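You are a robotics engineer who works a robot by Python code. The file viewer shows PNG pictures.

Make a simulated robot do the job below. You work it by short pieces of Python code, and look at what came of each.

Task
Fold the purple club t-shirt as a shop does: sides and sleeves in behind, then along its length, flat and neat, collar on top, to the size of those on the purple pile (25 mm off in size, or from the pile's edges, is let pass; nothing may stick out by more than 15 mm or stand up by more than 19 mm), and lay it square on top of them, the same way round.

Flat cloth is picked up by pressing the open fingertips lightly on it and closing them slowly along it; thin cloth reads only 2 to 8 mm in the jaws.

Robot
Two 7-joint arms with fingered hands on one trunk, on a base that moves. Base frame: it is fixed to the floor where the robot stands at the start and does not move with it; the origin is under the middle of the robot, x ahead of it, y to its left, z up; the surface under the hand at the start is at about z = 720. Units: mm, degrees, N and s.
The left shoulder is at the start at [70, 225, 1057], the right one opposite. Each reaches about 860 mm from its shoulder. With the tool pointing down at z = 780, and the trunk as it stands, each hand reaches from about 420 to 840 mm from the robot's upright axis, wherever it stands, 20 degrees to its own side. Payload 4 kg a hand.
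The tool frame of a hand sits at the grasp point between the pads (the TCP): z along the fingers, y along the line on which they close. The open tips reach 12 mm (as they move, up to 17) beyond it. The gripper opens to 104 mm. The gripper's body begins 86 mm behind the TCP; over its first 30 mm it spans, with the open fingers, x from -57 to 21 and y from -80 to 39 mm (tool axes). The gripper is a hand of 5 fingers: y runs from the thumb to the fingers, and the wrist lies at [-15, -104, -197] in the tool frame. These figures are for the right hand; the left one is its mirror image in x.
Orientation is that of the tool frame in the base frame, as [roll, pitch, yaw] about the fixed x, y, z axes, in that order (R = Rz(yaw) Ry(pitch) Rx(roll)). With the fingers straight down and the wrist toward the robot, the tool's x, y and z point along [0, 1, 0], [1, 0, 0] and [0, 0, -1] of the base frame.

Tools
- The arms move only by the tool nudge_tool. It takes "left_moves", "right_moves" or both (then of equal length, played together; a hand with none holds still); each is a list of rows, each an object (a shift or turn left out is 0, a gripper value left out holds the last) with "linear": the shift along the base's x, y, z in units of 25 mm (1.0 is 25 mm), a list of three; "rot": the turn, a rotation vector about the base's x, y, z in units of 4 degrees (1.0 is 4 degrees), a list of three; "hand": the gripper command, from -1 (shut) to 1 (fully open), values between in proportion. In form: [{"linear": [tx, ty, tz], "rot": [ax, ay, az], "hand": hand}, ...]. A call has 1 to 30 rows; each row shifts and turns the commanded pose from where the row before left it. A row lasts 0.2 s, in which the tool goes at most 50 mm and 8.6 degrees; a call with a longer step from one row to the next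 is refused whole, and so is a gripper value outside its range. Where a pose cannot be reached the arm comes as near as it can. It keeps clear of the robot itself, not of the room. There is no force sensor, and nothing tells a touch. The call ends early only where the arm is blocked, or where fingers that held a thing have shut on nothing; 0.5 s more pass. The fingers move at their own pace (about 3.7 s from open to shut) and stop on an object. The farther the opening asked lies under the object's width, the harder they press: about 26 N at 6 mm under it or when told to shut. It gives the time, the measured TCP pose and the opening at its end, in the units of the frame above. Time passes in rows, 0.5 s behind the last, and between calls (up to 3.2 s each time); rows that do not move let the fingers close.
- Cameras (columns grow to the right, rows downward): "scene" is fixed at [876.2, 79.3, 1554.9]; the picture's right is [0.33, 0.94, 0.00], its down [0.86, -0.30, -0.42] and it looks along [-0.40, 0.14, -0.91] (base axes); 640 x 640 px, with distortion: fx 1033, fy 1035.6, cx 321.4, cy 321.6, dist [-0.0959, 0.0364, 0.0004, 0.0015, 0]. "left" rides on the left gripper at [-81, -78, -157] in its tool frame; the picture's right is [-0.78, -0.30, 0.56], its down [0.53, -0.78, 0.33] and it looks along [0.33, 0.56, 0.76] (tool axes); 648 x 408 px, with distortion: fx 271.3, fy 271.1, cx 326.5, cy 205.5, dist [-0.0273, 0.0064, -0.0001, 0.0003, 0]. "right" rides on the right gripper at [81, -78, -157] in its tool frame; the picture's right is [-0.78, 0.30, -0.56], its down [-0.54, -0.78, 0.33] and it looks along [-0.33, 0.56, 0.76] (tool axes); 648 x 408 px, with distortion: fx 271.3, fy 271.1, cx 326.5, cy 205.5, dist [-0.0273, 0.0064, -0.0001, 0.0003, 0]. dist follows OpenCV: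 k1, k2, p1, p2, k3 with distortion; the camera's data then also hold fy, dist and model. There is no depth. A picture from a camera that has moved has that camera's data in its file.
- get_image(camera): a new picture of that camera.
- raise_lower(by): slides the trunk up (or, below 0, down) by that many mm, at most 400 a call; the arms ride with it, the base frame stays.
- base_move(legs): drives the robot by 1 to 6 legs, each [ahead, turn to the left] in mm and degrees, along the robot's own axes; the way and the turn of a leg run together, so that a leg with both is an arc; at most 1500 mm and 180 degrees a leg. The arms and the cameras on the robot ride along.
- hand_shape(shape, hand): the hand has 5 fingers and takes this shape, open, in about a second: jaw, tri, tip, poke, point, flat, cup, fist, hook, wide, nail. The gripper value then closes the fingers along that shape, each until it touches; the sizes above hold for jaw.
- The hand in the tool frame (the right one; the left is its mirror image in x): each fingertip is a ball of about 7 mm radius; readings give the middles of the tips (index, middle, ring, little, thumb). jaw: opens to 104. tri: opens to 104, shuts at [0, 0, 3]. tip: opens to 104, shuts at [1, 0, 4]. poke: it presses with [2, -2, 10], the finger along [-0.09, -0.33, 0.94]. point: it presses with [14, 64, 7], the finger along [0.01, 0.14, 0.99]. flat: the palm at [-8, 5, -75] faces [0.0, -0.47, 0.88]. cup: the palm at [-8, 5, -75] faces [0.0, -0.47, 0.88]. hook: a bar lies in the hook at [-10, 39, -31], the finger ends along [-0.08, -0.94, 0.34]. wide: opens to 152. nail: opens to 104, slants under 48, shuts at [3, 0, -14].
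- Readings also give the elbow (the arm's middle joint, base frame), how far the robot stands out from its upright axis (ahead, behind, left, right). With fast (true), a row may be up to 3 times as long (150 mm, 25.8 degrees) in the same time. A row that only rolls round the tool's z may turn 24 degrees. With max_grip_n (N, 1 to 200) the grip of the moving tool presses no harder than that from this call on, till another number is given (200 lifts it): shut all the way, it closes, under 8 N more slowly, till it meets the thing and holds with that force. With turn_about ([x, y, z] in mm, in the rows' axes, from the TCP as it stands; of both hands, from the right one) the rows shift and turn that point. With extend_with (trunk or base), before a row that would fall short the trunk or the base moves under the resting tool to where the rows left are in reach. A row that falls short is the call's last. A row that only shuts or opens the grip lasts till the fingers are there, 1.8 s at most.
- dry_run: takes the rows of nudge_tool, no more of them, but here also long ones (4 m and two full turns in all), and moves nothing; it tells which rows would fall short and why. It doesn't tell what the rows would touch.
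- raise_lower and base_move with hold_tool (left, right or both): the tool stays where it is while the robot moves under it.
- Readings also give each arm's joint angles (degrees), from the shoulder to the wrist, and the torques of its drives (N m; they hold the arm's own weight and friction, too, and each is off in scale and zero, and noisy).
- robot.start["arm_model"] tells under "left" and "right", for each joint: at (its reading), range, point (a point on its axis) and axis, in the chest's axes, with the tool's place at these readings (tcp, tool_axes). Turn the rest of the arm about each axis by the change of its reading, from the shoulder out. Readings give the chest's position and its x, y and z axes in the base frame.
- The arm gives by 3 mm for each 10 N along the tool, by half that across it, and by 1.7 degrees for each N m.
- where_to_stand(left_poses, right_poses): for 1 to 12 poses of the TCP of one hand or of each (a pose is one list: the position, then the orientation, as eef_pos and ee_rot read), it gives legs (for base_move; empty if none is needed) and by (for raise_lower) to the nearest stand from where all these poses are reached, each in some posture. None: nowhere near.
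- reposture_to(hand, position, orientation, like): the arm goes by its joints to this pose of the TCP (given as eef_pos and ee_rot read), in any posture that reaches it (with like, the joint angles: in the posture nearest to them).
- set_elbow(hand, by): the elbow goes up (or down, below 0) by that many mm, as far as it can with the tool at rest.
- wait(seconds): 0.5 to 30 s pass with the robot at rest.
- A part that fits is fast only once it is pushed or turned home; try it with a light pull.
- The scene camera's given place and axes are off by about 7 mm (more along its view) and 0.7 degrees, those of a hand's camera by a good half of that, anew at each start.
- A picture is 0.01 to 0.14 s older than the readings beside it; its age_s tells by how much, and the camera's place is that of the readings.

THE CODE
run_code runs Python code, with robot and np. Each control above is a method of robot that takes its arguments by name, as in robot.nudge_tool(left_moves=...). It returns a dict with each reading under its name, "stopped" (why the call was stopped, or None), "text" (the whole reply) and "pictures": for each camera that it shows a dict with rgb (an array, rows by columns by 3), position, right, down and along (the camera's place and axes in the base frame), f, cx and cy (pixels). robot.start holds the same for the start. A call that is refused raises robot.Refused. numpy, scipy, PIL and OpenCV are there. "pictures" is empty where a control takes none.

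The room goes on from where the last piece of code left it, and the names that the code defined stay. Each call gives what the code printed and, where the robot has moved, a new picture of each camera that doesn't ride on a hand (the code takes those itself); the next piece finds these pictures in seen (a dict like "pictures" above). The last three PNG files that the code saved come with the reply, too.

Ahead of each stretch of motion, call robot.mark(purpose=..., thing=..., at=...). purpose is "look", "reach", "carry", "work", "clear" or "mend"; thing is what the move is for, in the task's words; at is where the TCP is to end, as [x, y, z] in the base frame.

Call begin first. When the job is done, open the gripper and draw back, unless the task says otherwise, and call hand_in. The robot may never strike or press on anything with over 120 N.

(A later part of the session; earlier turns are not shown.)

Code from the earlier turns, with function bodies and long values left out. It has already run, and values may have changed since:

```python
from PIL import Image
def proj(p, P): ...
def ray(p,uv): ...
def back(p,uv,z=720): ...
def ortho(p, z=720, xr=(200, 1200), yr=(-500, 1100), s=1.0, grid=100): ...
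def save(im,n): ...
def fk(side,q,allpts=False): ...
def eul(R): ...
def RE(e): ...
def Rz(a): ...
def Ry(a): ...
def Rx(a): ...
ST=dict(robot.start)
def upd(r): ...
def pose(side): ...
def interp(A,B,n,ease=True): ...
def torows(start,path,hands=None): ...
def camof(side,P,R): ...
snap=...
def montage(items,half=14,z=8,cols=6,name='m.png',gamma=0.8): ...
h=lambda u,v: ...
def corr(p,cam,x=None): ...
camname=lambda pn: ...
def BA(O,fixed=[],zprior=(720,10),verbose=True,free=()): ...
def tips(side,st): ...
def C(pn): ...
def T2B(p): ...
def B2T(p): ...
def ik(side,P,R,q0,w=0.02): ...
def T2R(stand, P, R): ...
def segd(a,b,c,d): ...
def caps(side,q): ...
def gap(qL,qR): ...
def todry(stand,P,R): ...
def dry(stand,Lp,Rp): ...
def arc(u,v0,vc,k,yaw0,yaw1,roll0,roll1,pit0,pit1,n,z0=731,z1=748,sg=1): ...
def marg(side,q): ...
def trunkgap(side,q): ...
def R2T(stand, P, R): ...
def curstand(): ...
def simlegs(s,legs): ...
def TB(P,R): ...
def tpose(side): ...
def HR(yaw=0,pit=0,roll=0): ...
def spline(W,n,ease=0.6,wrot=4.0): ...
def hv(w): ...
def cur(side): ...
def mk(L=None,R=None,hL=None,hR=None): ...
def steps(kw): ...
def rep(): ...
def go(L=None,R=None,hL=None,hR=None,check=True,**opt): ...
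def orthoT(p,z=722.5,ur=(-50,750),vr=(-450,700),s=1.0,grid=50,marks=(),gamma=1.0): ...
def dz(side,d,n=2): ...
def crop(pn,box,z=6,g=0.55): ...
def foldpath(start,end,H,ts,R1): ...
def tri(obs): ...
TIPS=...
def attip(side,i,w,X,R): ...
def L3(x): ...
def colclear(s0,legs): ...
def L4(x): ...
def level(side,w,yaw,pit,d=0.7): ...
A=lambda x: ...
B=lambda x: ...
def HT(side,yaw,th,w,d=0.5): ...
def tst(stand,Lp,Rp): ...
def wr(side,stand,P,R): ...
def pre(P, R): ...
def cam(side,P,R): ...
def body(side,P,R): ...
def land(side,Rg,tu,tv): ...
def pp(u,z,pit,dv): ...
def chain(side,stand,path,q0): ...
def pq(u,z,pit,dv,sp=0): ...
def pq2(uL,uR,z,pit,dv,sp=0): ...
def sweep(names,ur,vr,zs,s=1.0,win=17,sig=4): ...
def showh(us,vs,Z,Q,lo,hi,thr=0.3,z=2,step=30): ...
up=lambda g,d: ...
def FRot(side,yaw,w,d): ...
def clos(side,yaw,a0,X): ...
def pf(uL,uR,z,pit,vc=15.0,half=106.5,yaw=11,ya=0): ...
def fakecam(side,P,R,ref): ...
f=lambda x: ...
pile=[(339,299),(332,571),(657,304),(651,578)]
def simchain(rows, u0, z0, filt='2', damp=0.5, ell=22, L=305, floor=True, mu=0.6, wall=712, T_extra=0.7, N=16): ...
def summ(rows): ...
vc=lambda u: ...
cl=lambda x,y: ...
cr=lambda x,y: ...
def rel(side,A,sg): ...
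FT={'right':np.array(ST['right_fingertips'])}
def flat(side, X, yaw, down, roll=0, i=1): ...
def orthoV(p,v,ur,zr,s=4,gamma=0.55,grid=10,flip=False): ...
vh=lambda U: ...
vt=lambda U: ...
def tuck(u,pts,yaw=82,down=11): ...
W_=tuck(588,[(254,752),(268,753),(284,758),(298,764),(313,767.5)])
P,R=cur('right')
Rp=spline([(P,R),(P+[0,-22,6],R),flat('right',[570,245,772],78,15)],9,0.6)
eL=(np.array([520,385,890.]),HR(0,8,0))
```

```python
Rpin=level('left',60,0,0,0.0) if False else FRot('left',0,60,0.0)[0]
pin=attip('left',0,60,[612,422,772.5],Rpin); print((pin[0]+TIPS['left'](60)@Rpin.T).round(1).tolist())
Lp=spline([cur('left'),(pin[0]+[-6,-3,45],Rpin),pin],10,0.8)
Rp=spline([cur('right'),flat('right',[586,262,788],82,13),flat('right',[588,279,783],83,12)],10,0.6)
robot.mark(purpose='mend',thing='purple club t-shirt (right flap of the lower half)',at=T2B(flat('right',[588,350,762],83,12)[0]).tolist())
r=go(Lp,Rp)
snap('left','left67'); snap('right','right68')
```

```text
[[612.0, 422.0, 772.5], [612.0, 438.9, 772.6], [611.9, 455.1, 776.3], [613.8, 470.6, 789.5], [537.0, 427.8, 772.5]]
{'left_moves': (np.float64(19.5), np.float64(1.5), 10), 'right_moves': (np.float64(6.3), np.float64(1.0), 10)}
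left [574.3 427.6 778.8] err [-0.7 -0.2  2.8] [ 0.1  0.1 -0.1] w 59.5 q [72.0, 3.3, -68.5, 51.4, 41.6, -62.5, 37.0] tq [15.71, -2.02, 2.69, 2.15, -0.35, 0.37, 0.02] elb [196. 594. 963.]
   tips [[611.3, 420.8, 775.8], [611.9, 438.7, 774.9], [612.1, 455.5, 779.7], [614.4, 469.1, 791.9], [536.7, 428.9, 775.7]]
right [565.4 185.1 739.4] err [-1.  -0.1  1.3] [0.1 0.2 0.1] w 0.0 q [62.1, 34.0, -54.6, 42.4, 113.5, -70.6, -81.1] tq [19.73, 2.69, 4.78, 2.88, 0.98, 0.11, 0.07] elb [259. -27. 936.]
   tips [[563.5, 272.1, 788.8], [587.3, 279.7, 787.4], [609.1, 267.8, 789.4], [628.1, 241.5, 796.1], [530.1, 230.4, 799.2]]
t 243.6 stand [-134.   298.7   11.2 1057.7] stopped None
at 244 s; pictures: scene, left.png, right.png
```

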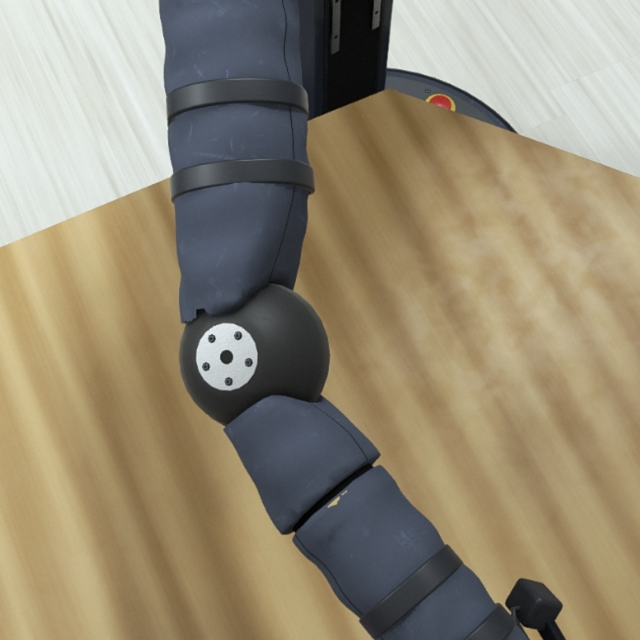

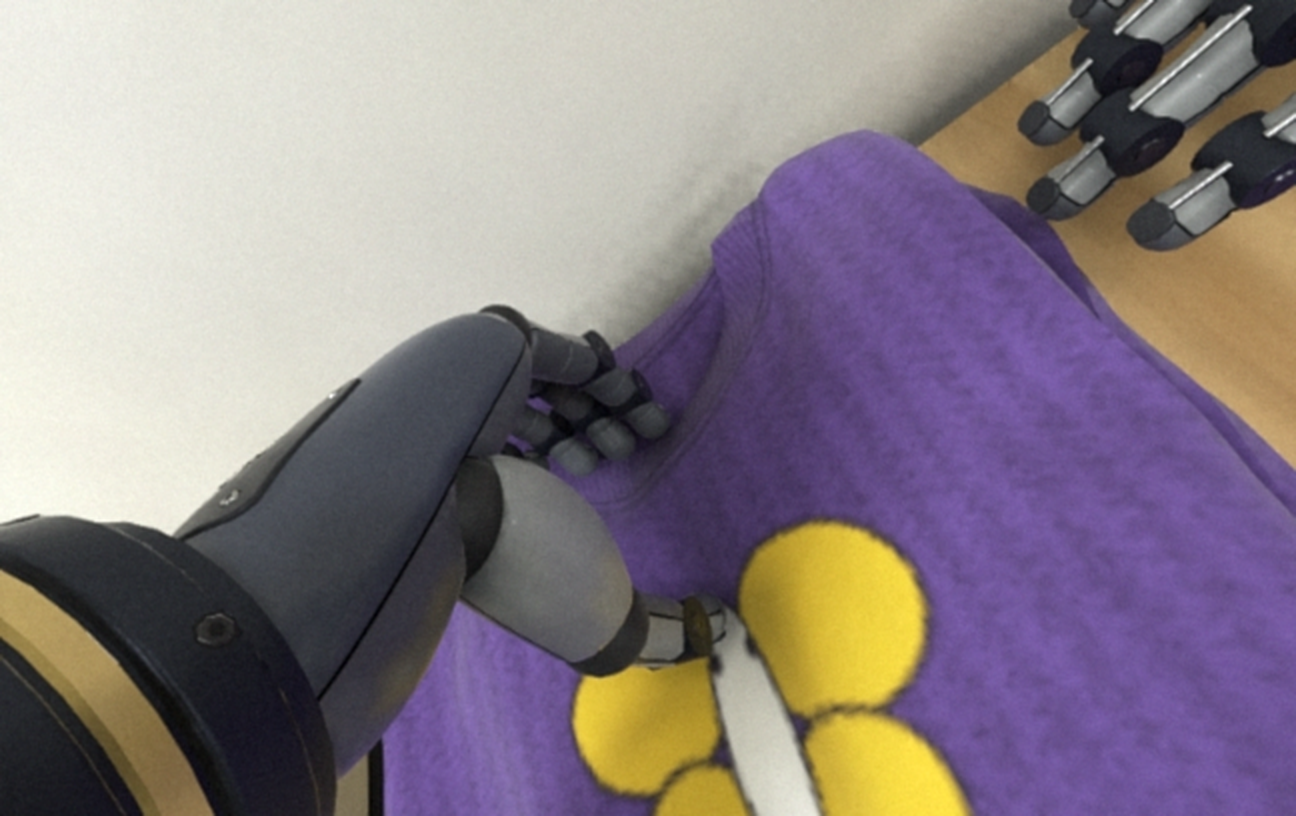

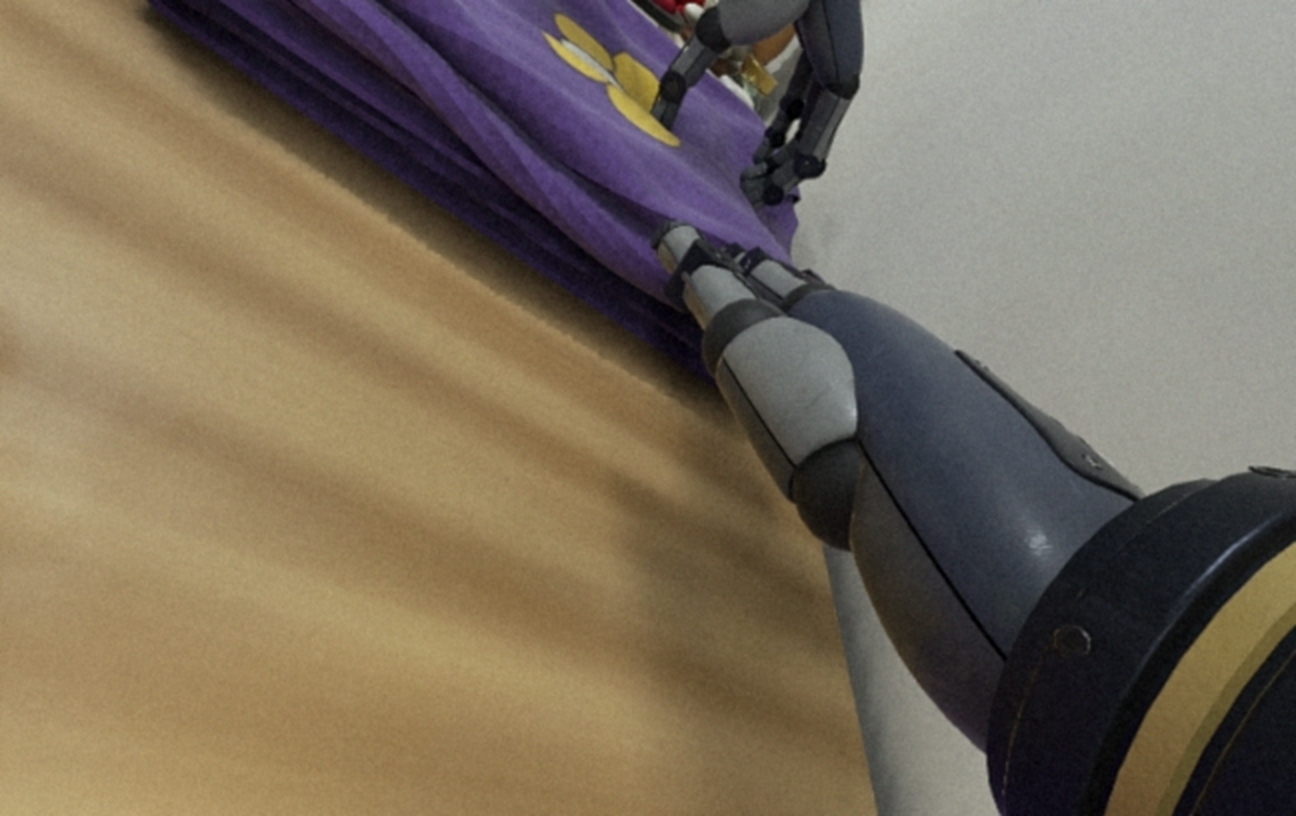

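```python
W_=tuck(588,[(284,778),(287,770),(298,765),(314,762),(350,762)],83,12)
Rp=spline([cur('right')]+W_,16,0.4)
r=go(None,Rp)
snap('left','left68'); snap('right','right69')
```

```text
{'right_moves': (np.float64(6.2), np.float64(0.0), 16)}
left [573.3 427.2 779.1] err [-1.6 -0.6  3.1] [ 0.1  0.1 -0.1] w 40.6 q [72.0, 3.3, -68.5, 51.6, 41.5, -62.6, 37.1] tq [15.39, -1.47, 2.77, 2.04, -0.53, 0.55, 0.01] elb [196. 594. 962.]
   tips [[599.1, 421.5, 775.7], [600.4, 437.6, 776.0], [595.0, 455.6, 780.3], [595.9, 469.8, 791.4], [543.8, 427.7, 775.2]]
right [565.4 256.1 720.5] err [-1.  -0.1  3.4] [ 0.8  0.  -0.1] w 96.0 q [62.0, 27.0, -57.1, 40.9, 112.6, -64.4, -79.1] tq [17.31, 1.3, 3.47, 3.41, 0.31, 0.13, -0.01] elb [267.  11. 926.]
   tips [[565.0, 341.4, 772.3], [587.6, 348.8, 767.9], [608.7, 336.9, 771.4], [628.1, 311.6, 778.0], [530.0, 300.8, 780.7]]
t 247.2 stand [-134.   298.7   11.2 1057.7] stopped None
at 247 s; pictures: scene, left.png, right.png
```

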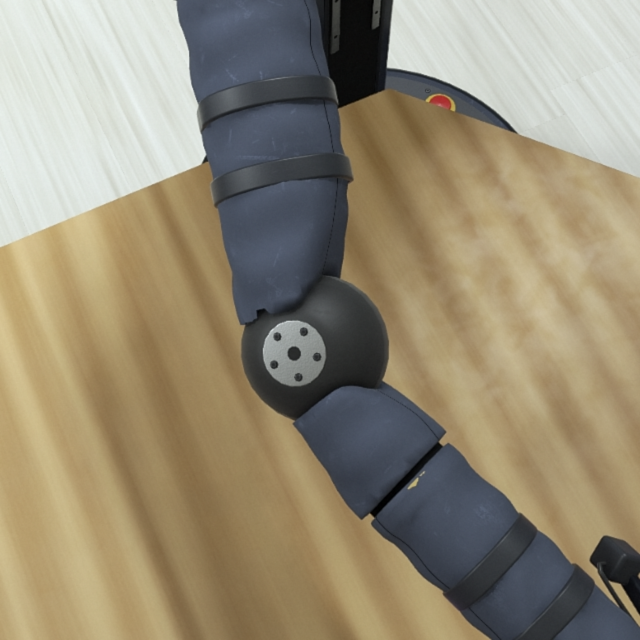

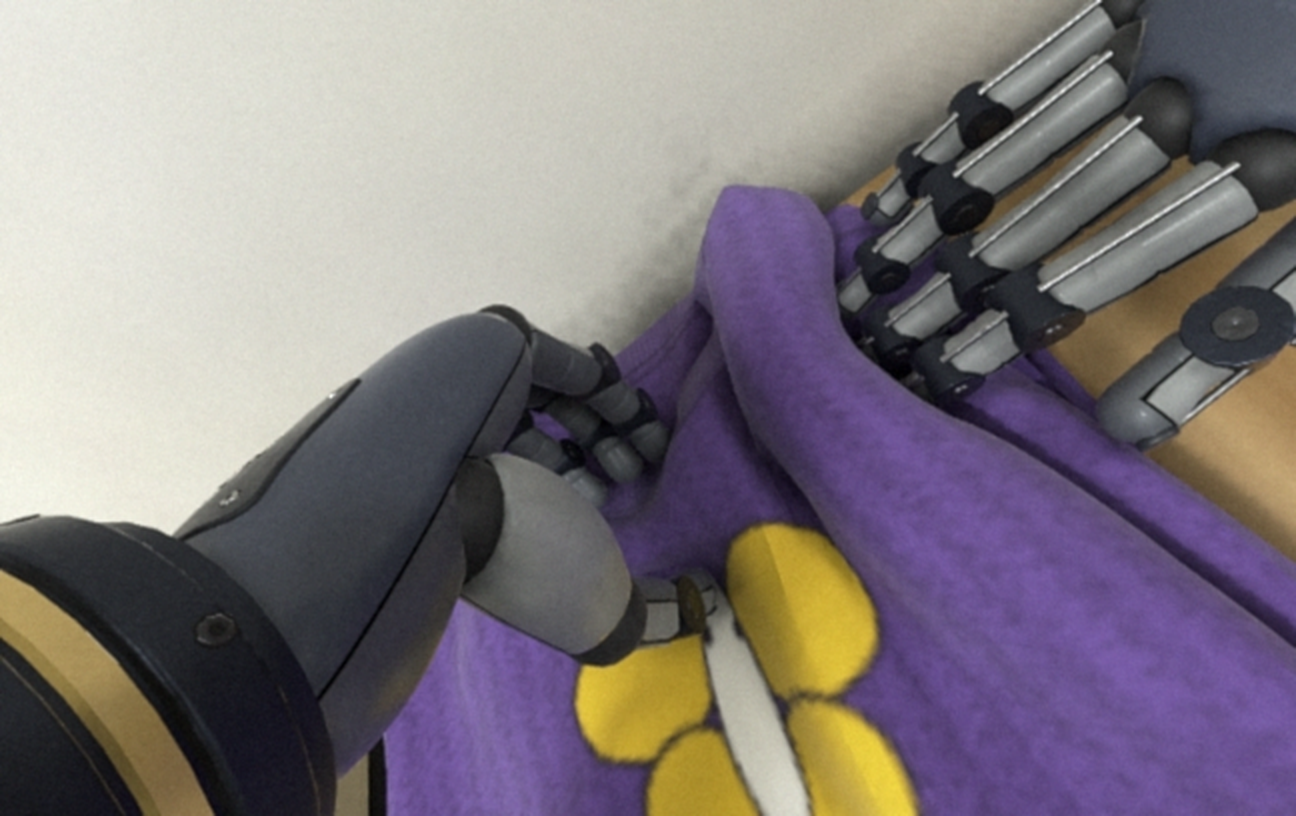

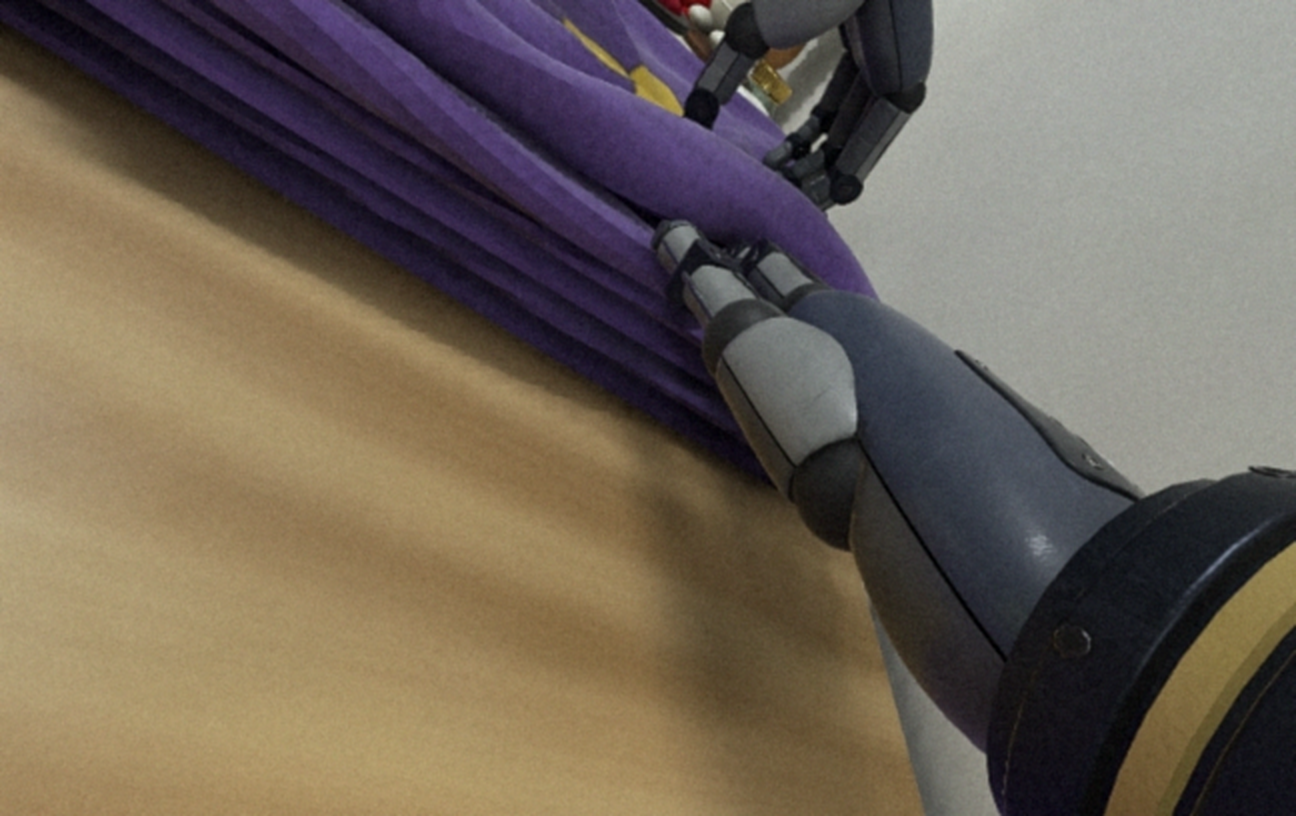

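```python
rep()
```

```text
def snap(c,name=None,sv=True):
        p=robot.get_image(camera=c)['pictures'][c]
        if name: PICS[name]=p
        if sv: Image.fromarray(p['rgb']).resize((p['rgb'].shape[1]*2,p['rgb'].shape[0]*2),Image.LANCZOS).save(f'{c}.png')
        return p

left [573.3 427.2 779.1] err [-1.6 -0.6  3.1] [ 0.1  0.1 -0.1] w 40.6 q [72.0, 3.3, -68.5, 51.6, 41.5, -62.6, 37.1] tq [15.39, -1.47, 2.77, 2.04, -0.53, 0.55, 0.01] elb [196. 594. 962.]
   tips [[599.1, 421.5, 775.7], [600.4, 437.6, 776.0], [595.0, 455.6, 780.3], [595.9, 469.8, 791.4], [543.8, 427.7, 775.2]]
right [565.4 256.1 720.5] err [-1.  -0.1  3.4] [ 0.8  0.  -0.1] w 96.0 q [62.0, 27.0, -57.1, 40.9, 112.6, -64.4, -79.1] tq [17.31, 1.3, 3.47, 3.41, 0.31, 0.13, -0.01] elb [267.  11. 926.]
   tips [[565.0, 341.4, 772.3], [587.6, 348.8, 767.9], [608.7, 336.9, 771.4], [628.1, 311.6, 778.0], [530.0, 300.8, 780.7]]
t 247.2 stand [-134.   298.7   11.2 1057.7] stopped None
at 247 s; pictures: none, as the robot has not moved
```

```python
snap('scene','scene39');snap('left','left69');snap('right','right70')
print(pile)
```

```text
[(339, 299), (332, 571), (657, 304), (651, 578)]
at 247 s; pictures: scene.png, left.png, right.png
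```

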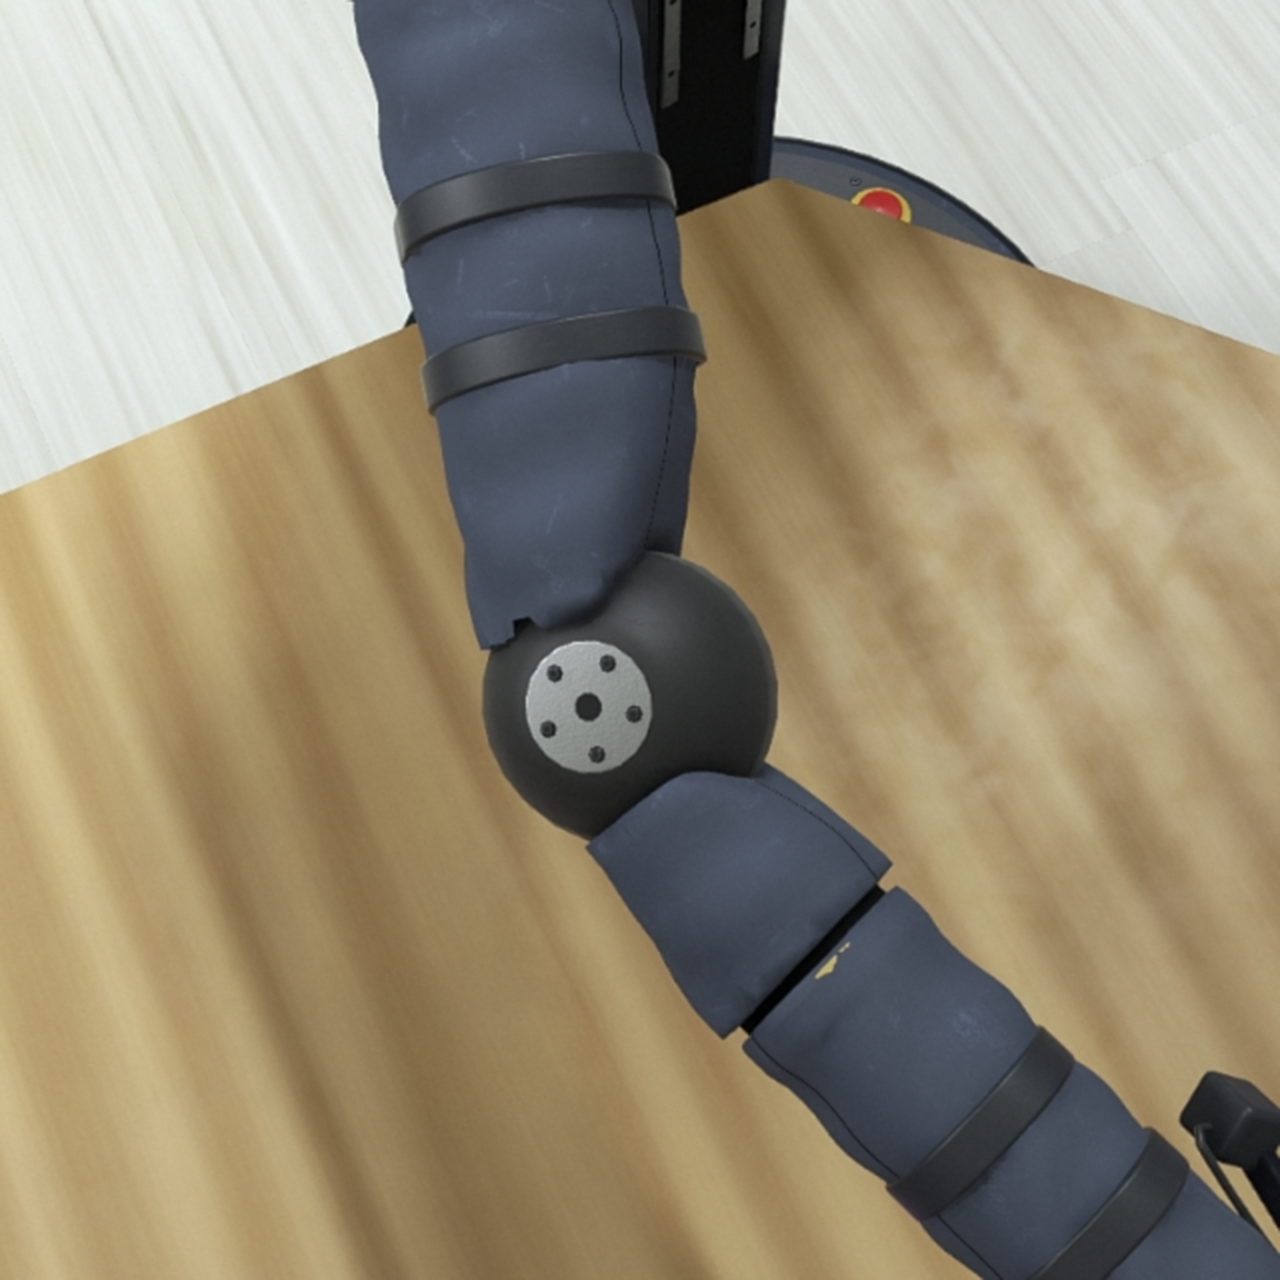

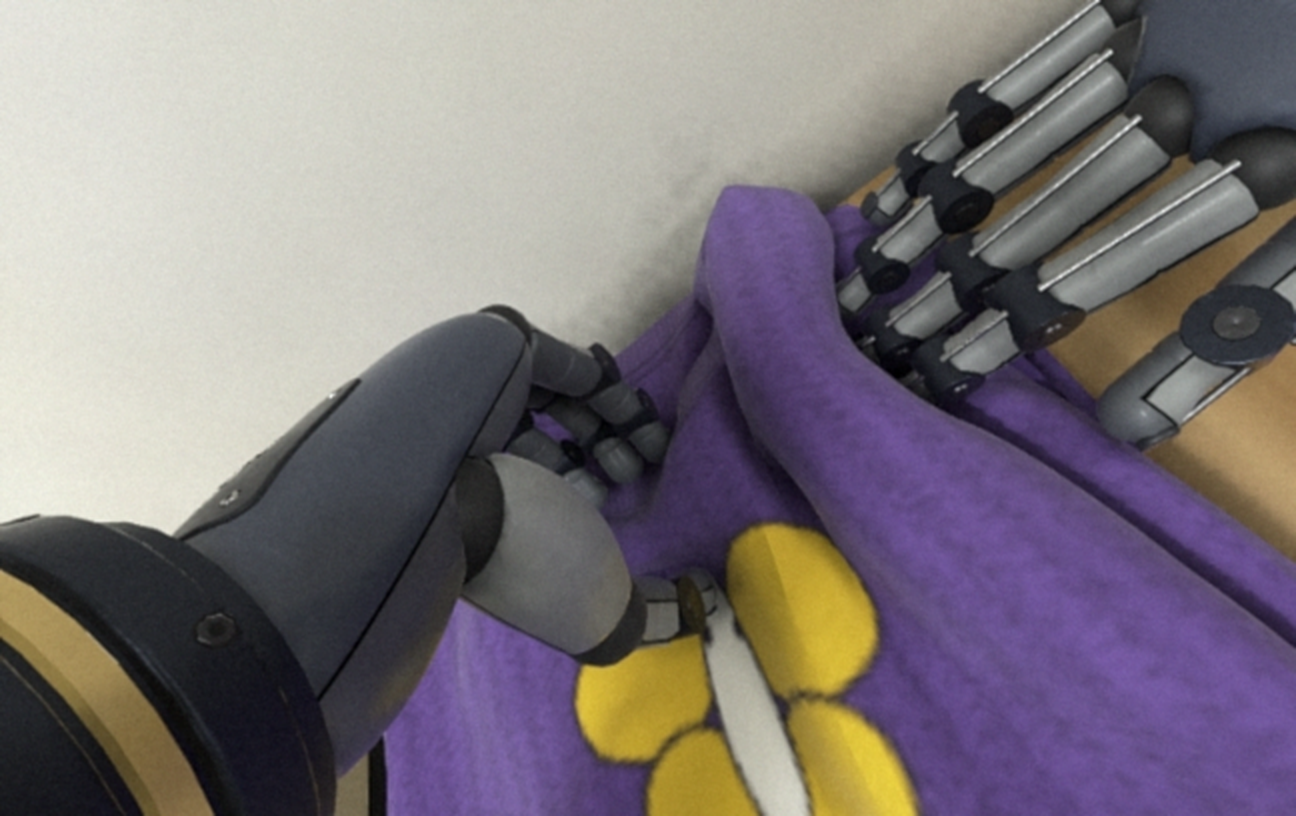

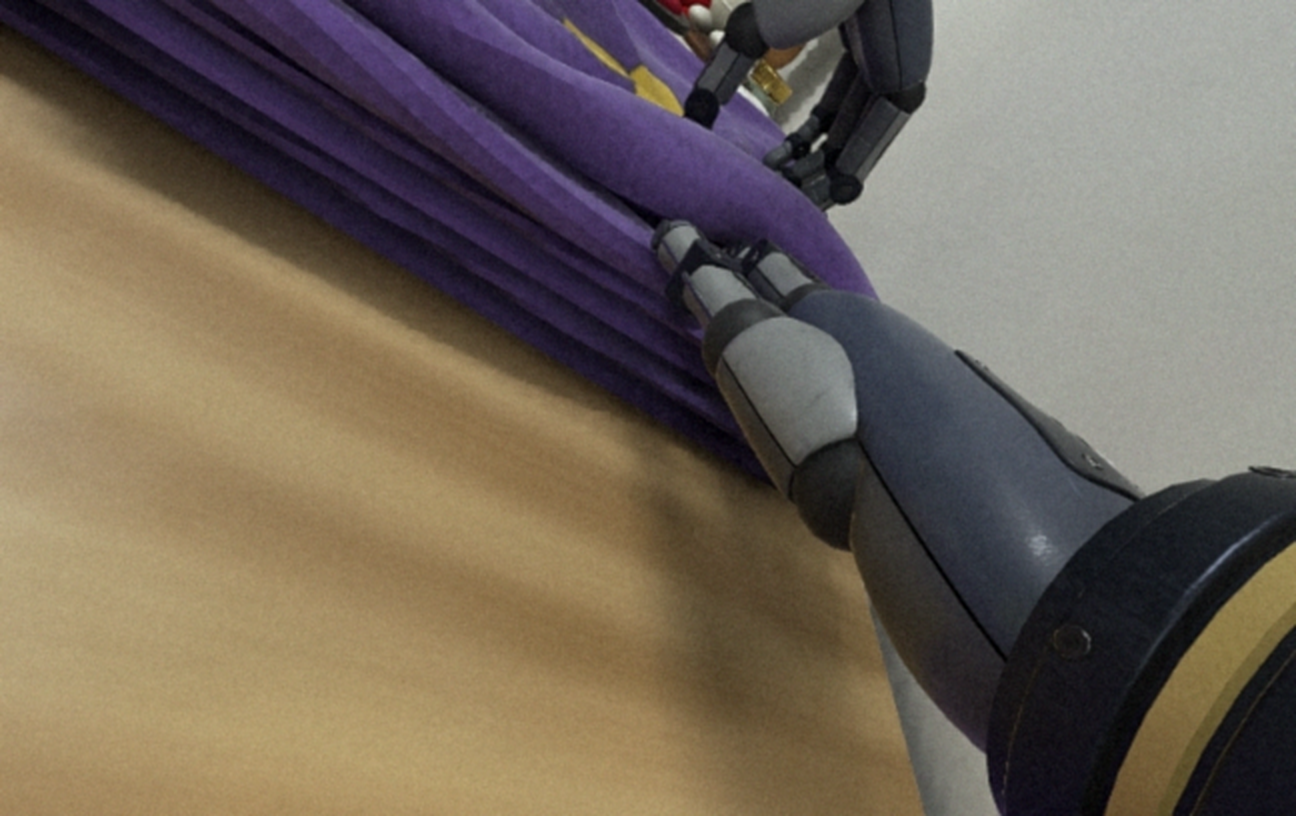

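```python
W=[cur('right'),flat('right',[588,350,778],83,12),flat('right',[588,335,786],83,12),flat('right',[588,290,790],83,12),flat('right',[588,255,795],83,12)]
path=spline(W,12,0.4)
robot.mark(purpose='mend',thing='purple club t-shirt',at=T2B(path[-1][0]).round().tolist())
go(R=path)
snap('left','left70');snap('right','right71')
```

```text
{'right_moves': (np.float64(11.9), np.float64(0.0), 12)}
left [573.5 427.1 778.9] err [-1.4 -0.7  2.9] [ 0.1  0.1 -0.1] w 39.6 q [72.0, 3.3, -68.5, 51.7, 41.6, -62.7, 37.1] tq [15.14, -0.63, 2.58, 2.16, -0.55, 0.56, 0.04] elb [196. 594. 962.]
   tips [[599.3, 421.3, 775.5], [599.2, 438.3, 774.7], [594.0, 454.8, 779.1], [596.1, 469.7, 791.2], [543.9, 427.6, 775.0]]
right [565.2 161.4 751. ] err [-1.2  0.2  0.9] [0.1 0.2 0.1] w 96.0 q [63.3, 36.6, -55.8, 42.5, 115.7, -72.5, -81.9] tq [19.81, 2.67, 5.11, 2.59, 0.88, 0.09, -0.07] elb [256. -40. 944.]
   tips [[564.7, 247.3, 801.7], [588.0, 257.3, 801.5], [608.4, 242.9, 800.8], [627.9, 217.8, 807.7], [529.8, 206.7, 810.8]]
t 250.1 stand [-134.   298.7   11.2 1057.3] stopped None
at 250 s; pictures: scene, left.png, right.png
```

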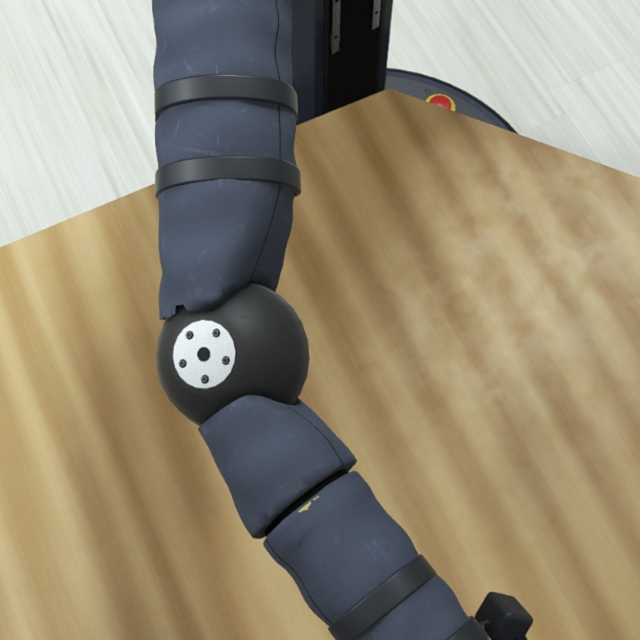

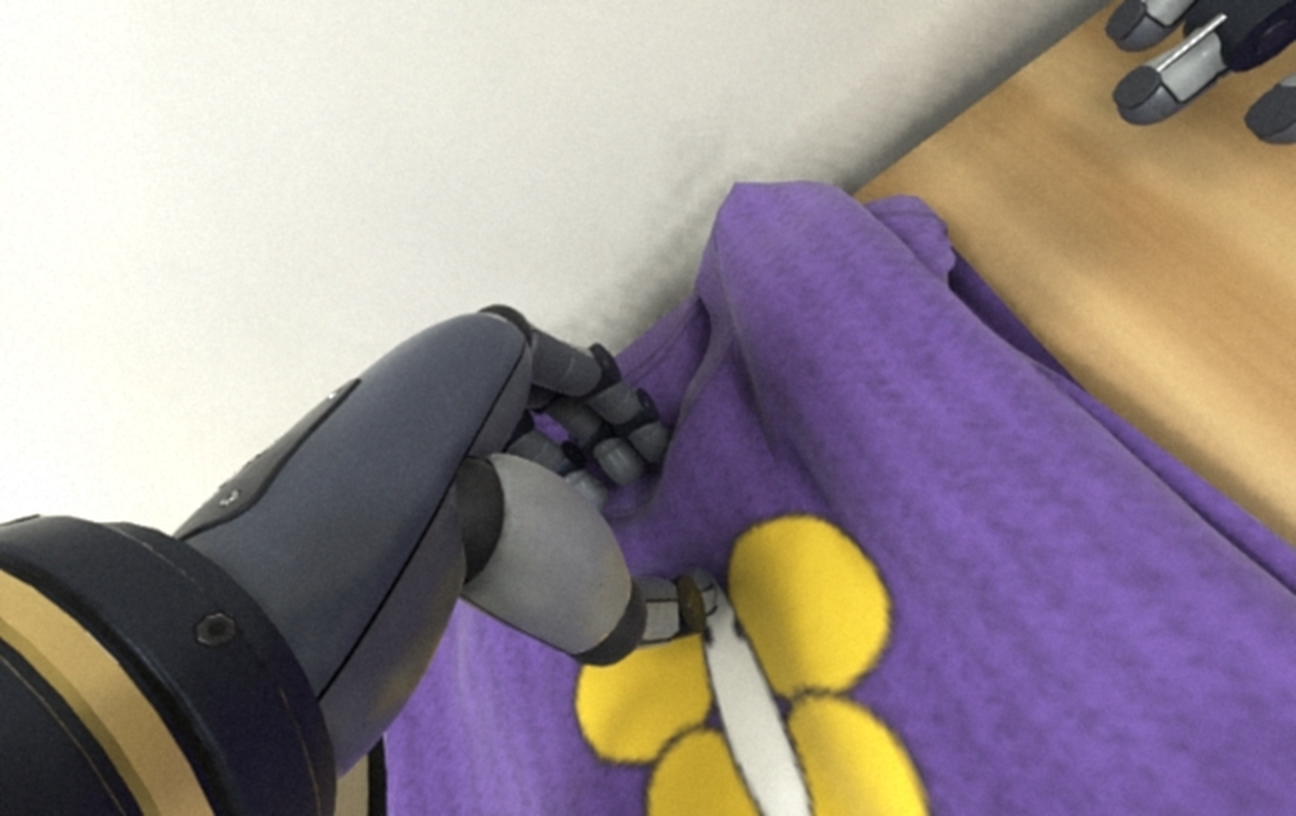

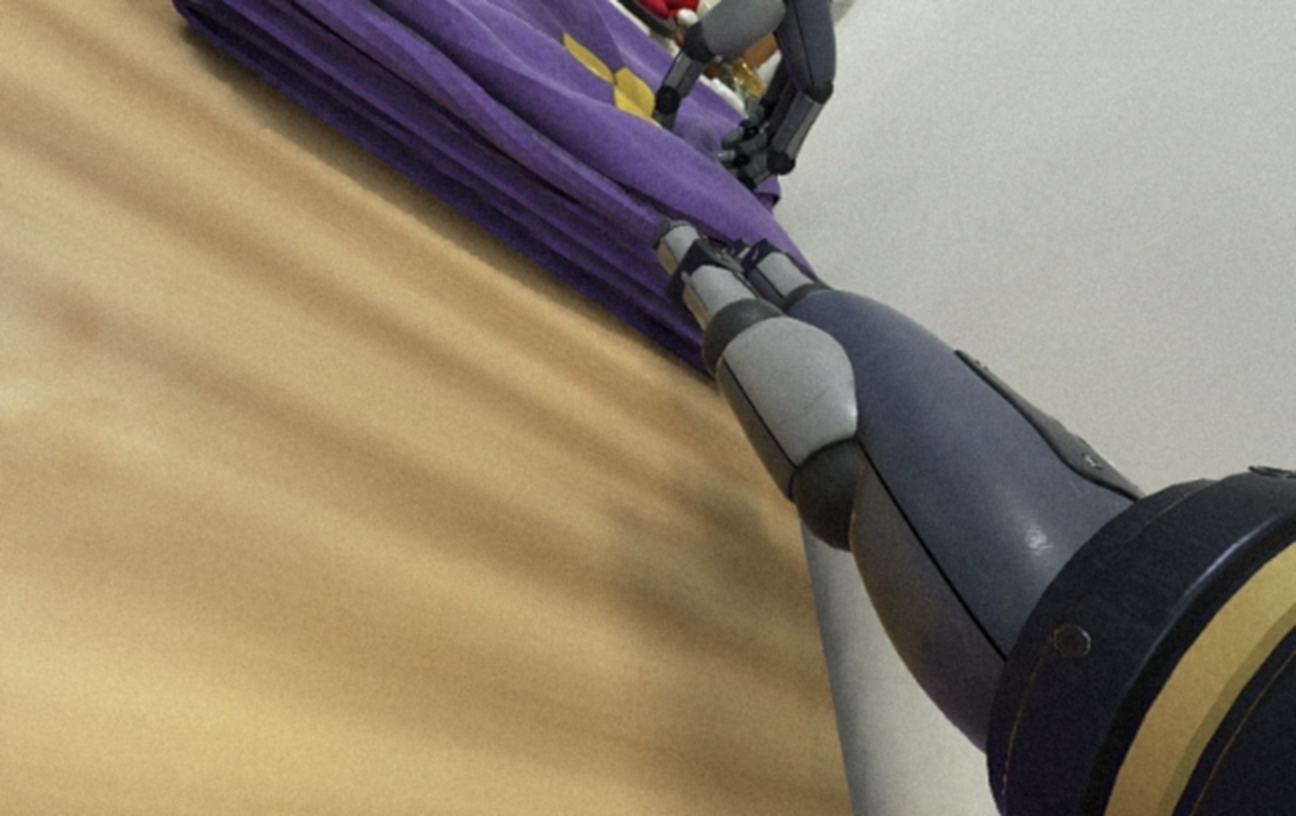

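```python
print(B2T(C('left70')['position']).round(),B2T(C('right71')['position']).round())
a=orthoT(C('left70'),770,(420,720),(240,480),3,grid=20,marks=pile,gamma=0.8)
b=orthoT(C('left69'),770,(420,720),(240,480),3,grid=20,marks=pile,gamma=0.8)
Image.fromarray(np.hstack([b,a])).save('a.png')
print(FT, TIPS)
c=orthoV(C('right71'),300,(320,680),(710,830))
Image.fromarray(c).save('b.png')
```

```text
[493. 348. 936.] [473.  49. 879.]
{'right': array([[ 12.6,  96.4, -23.5],
       [-10. , 104.4, -16.8],
       [-33.2,  97.8, -23.9],
       [-55.2,  76.8, -37. ],
       [ 40.8,  55.6, -46. ]]), 'left': array([[-12.6,  96.4, -23.5],
       [ 10. , 104.4, -16.8],
       [ 33.2,  97.8, -23.9],
       [ 55.2,  76.8, -37. ],
       [-40.8,  55.6, -46. ]])} {'right': <function <lambda> at 0x7fbdbf5e7a60>, 'left': <function <lambda> at 0x7fbdbf5e7c40>}
at 250 s; pictures: a.png, b.png
```

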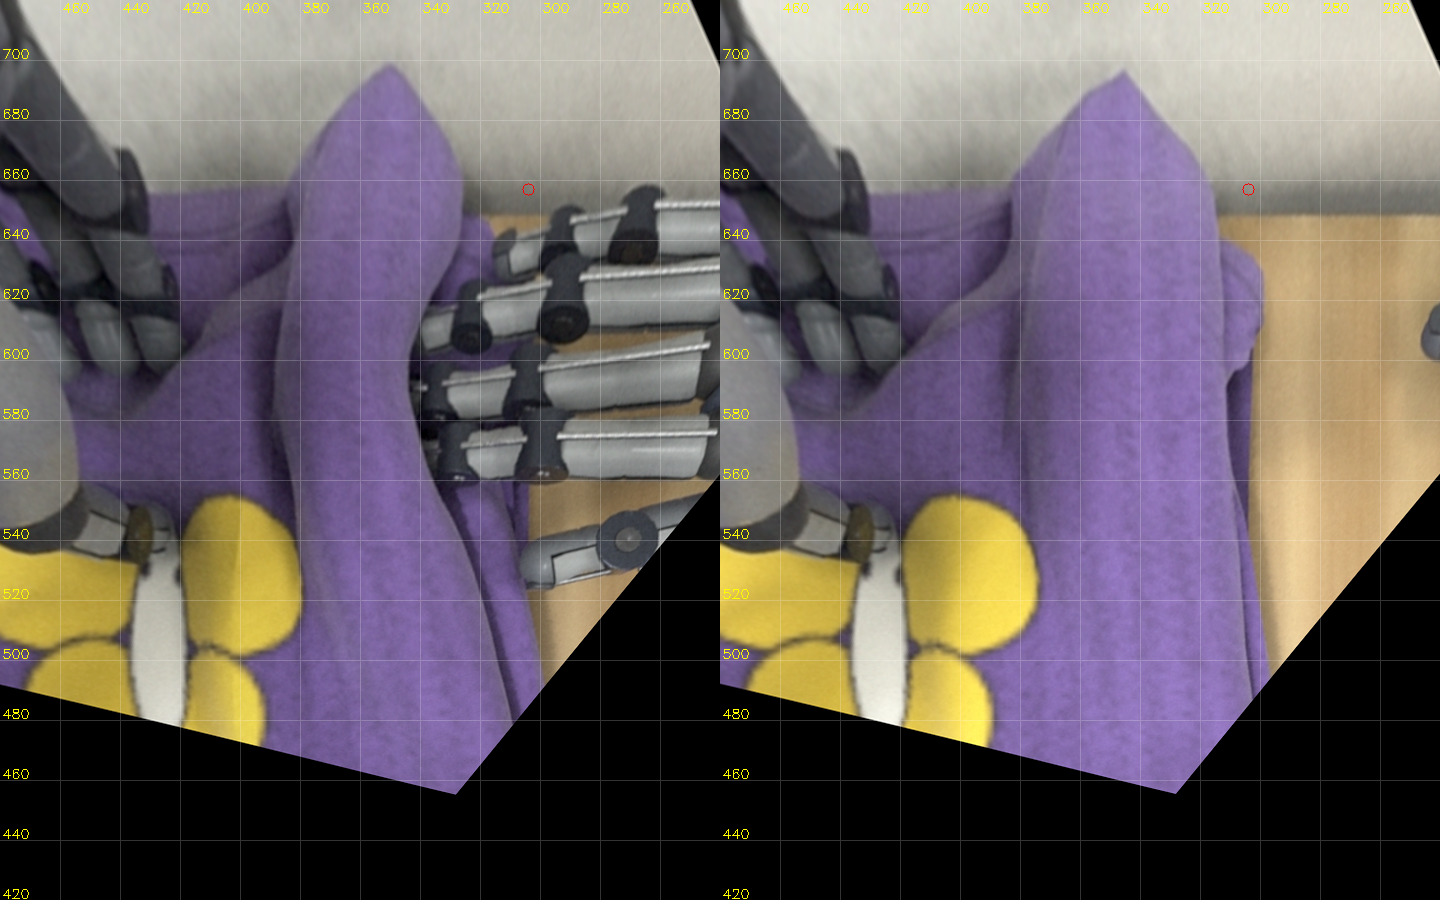

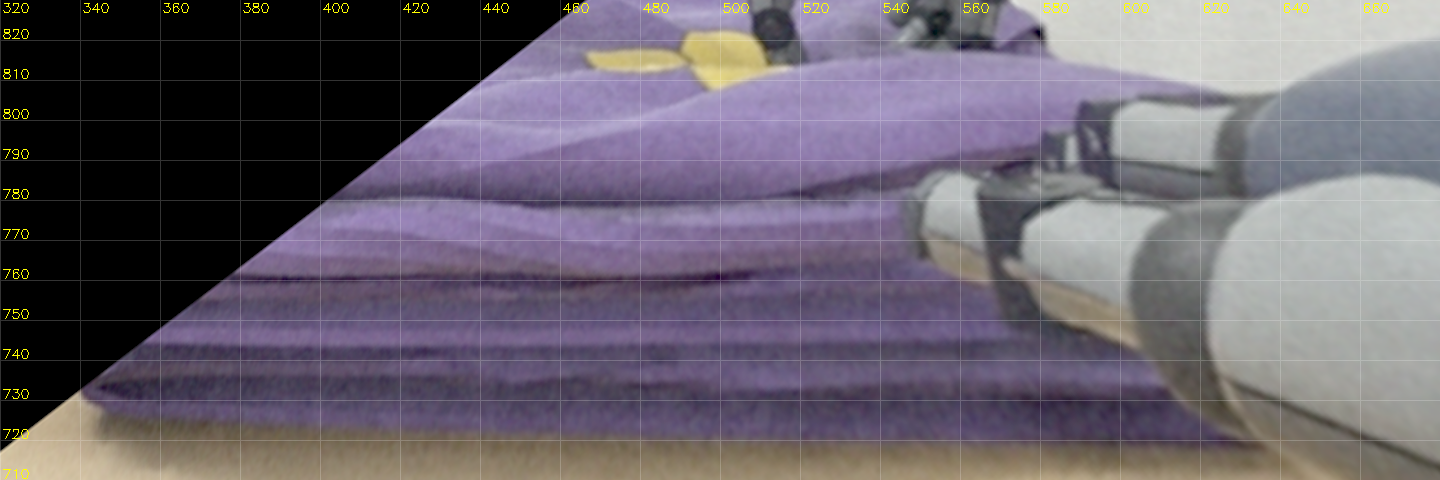

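```python
F=lambda u,v,z,d=14: flat('right',[u,v,z],84,d)
p1=spline([cur('right'),F(598,300,818),F(606,365,820),F(608,384,806)],9,0.4)
p2=spline([p1[-1],F(608,382,788),F(608,374,779),F(608,356,776)],8,0.2)
path=p1+p2
print([round(wr('right',curstand(),*p)) for p in path[::4]])
robot.mark(purpose='mend',thing='purple club t-shirt',at=T2B(path[-1][0]).round().tolist())
go(R=path)
snap('left','left71');snap('right','right72')
```

```text
Traceback (most recent call last):
  File "code141", line 5, in <module>
    print([round(wr('right',curstand(),*p)) for p in path[::4]])
           ~~~~~^^^^^^^^^^^^^^^^^^^^^^^^^^^
TypeError: type tuple doesn't define __round__ method
at 250 s; pictures: none, as the robot has not moved
```

```python
print([wr('right',curstand(),*p) for p in path[::4]])
robot.mark(purpose='mend',thing='purple club t-shirt',at=T2B(path[-1][0]).round().tolist())
go(R=path)
snap('left','left71');snap('right','right72')
```

```text
[(np.float64(609.0), array([ 632., -413., -137.])), (np.float64(614.0), array([ 660., -350., -114.])), (np.float64(624.0), array([ 677., -296., -127.])), (np.float64(629.0), array([ 676., -301., -150.])), (np.float64(629.0), array([ 671., -324., -157.]))]
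{'right_moves': (np.float64(19.7), np.float64(0.7), 17)}
left [573.4 427.2 779. ] err [-1.5 -0.6  3. ] [ 0.1  0.1 -0.1] w 39.5 q [72.0, 3.3, -68.5, 51.7, 41.6, -62.6, 37.1] tq [15.46, -0.79, 2.53, 1.79, -0.62, 0.4, 0.0] elb [196. 594. 962.]
   tips [[599.2, 421.4, 775.6], [599.1, 438.4, 774.8], [593.9, 454.9, 779.2], [596.0, 469.8, 791.3], [543.9, 427.7, 775.1]]
right [586.4 261.6 735.9] err [-1.5  1.2  1.5] [ 0.1 -0.2 -0. ] w 0.0 q [67.7, 20.4, -55.5, 28.1, 108.4, -69.6, -82.2] tq [20.26, 2.65, 3.09, 2.7, 0.45, 0.05, 0.01] elb [284.  50. 949.]
   tips [[583.4, 351.4, 785.2], [607.4, 359.3, 783.5], [629.0, 348.3, 784.2], [648.0, 320.9, 790.7], [550.1, 308.4, 793.9]]
t 254.0 stand [-134.   298.7   11.2 1057.3] stopped None
at 254 s; pictures: scene, left.png, right.png
```

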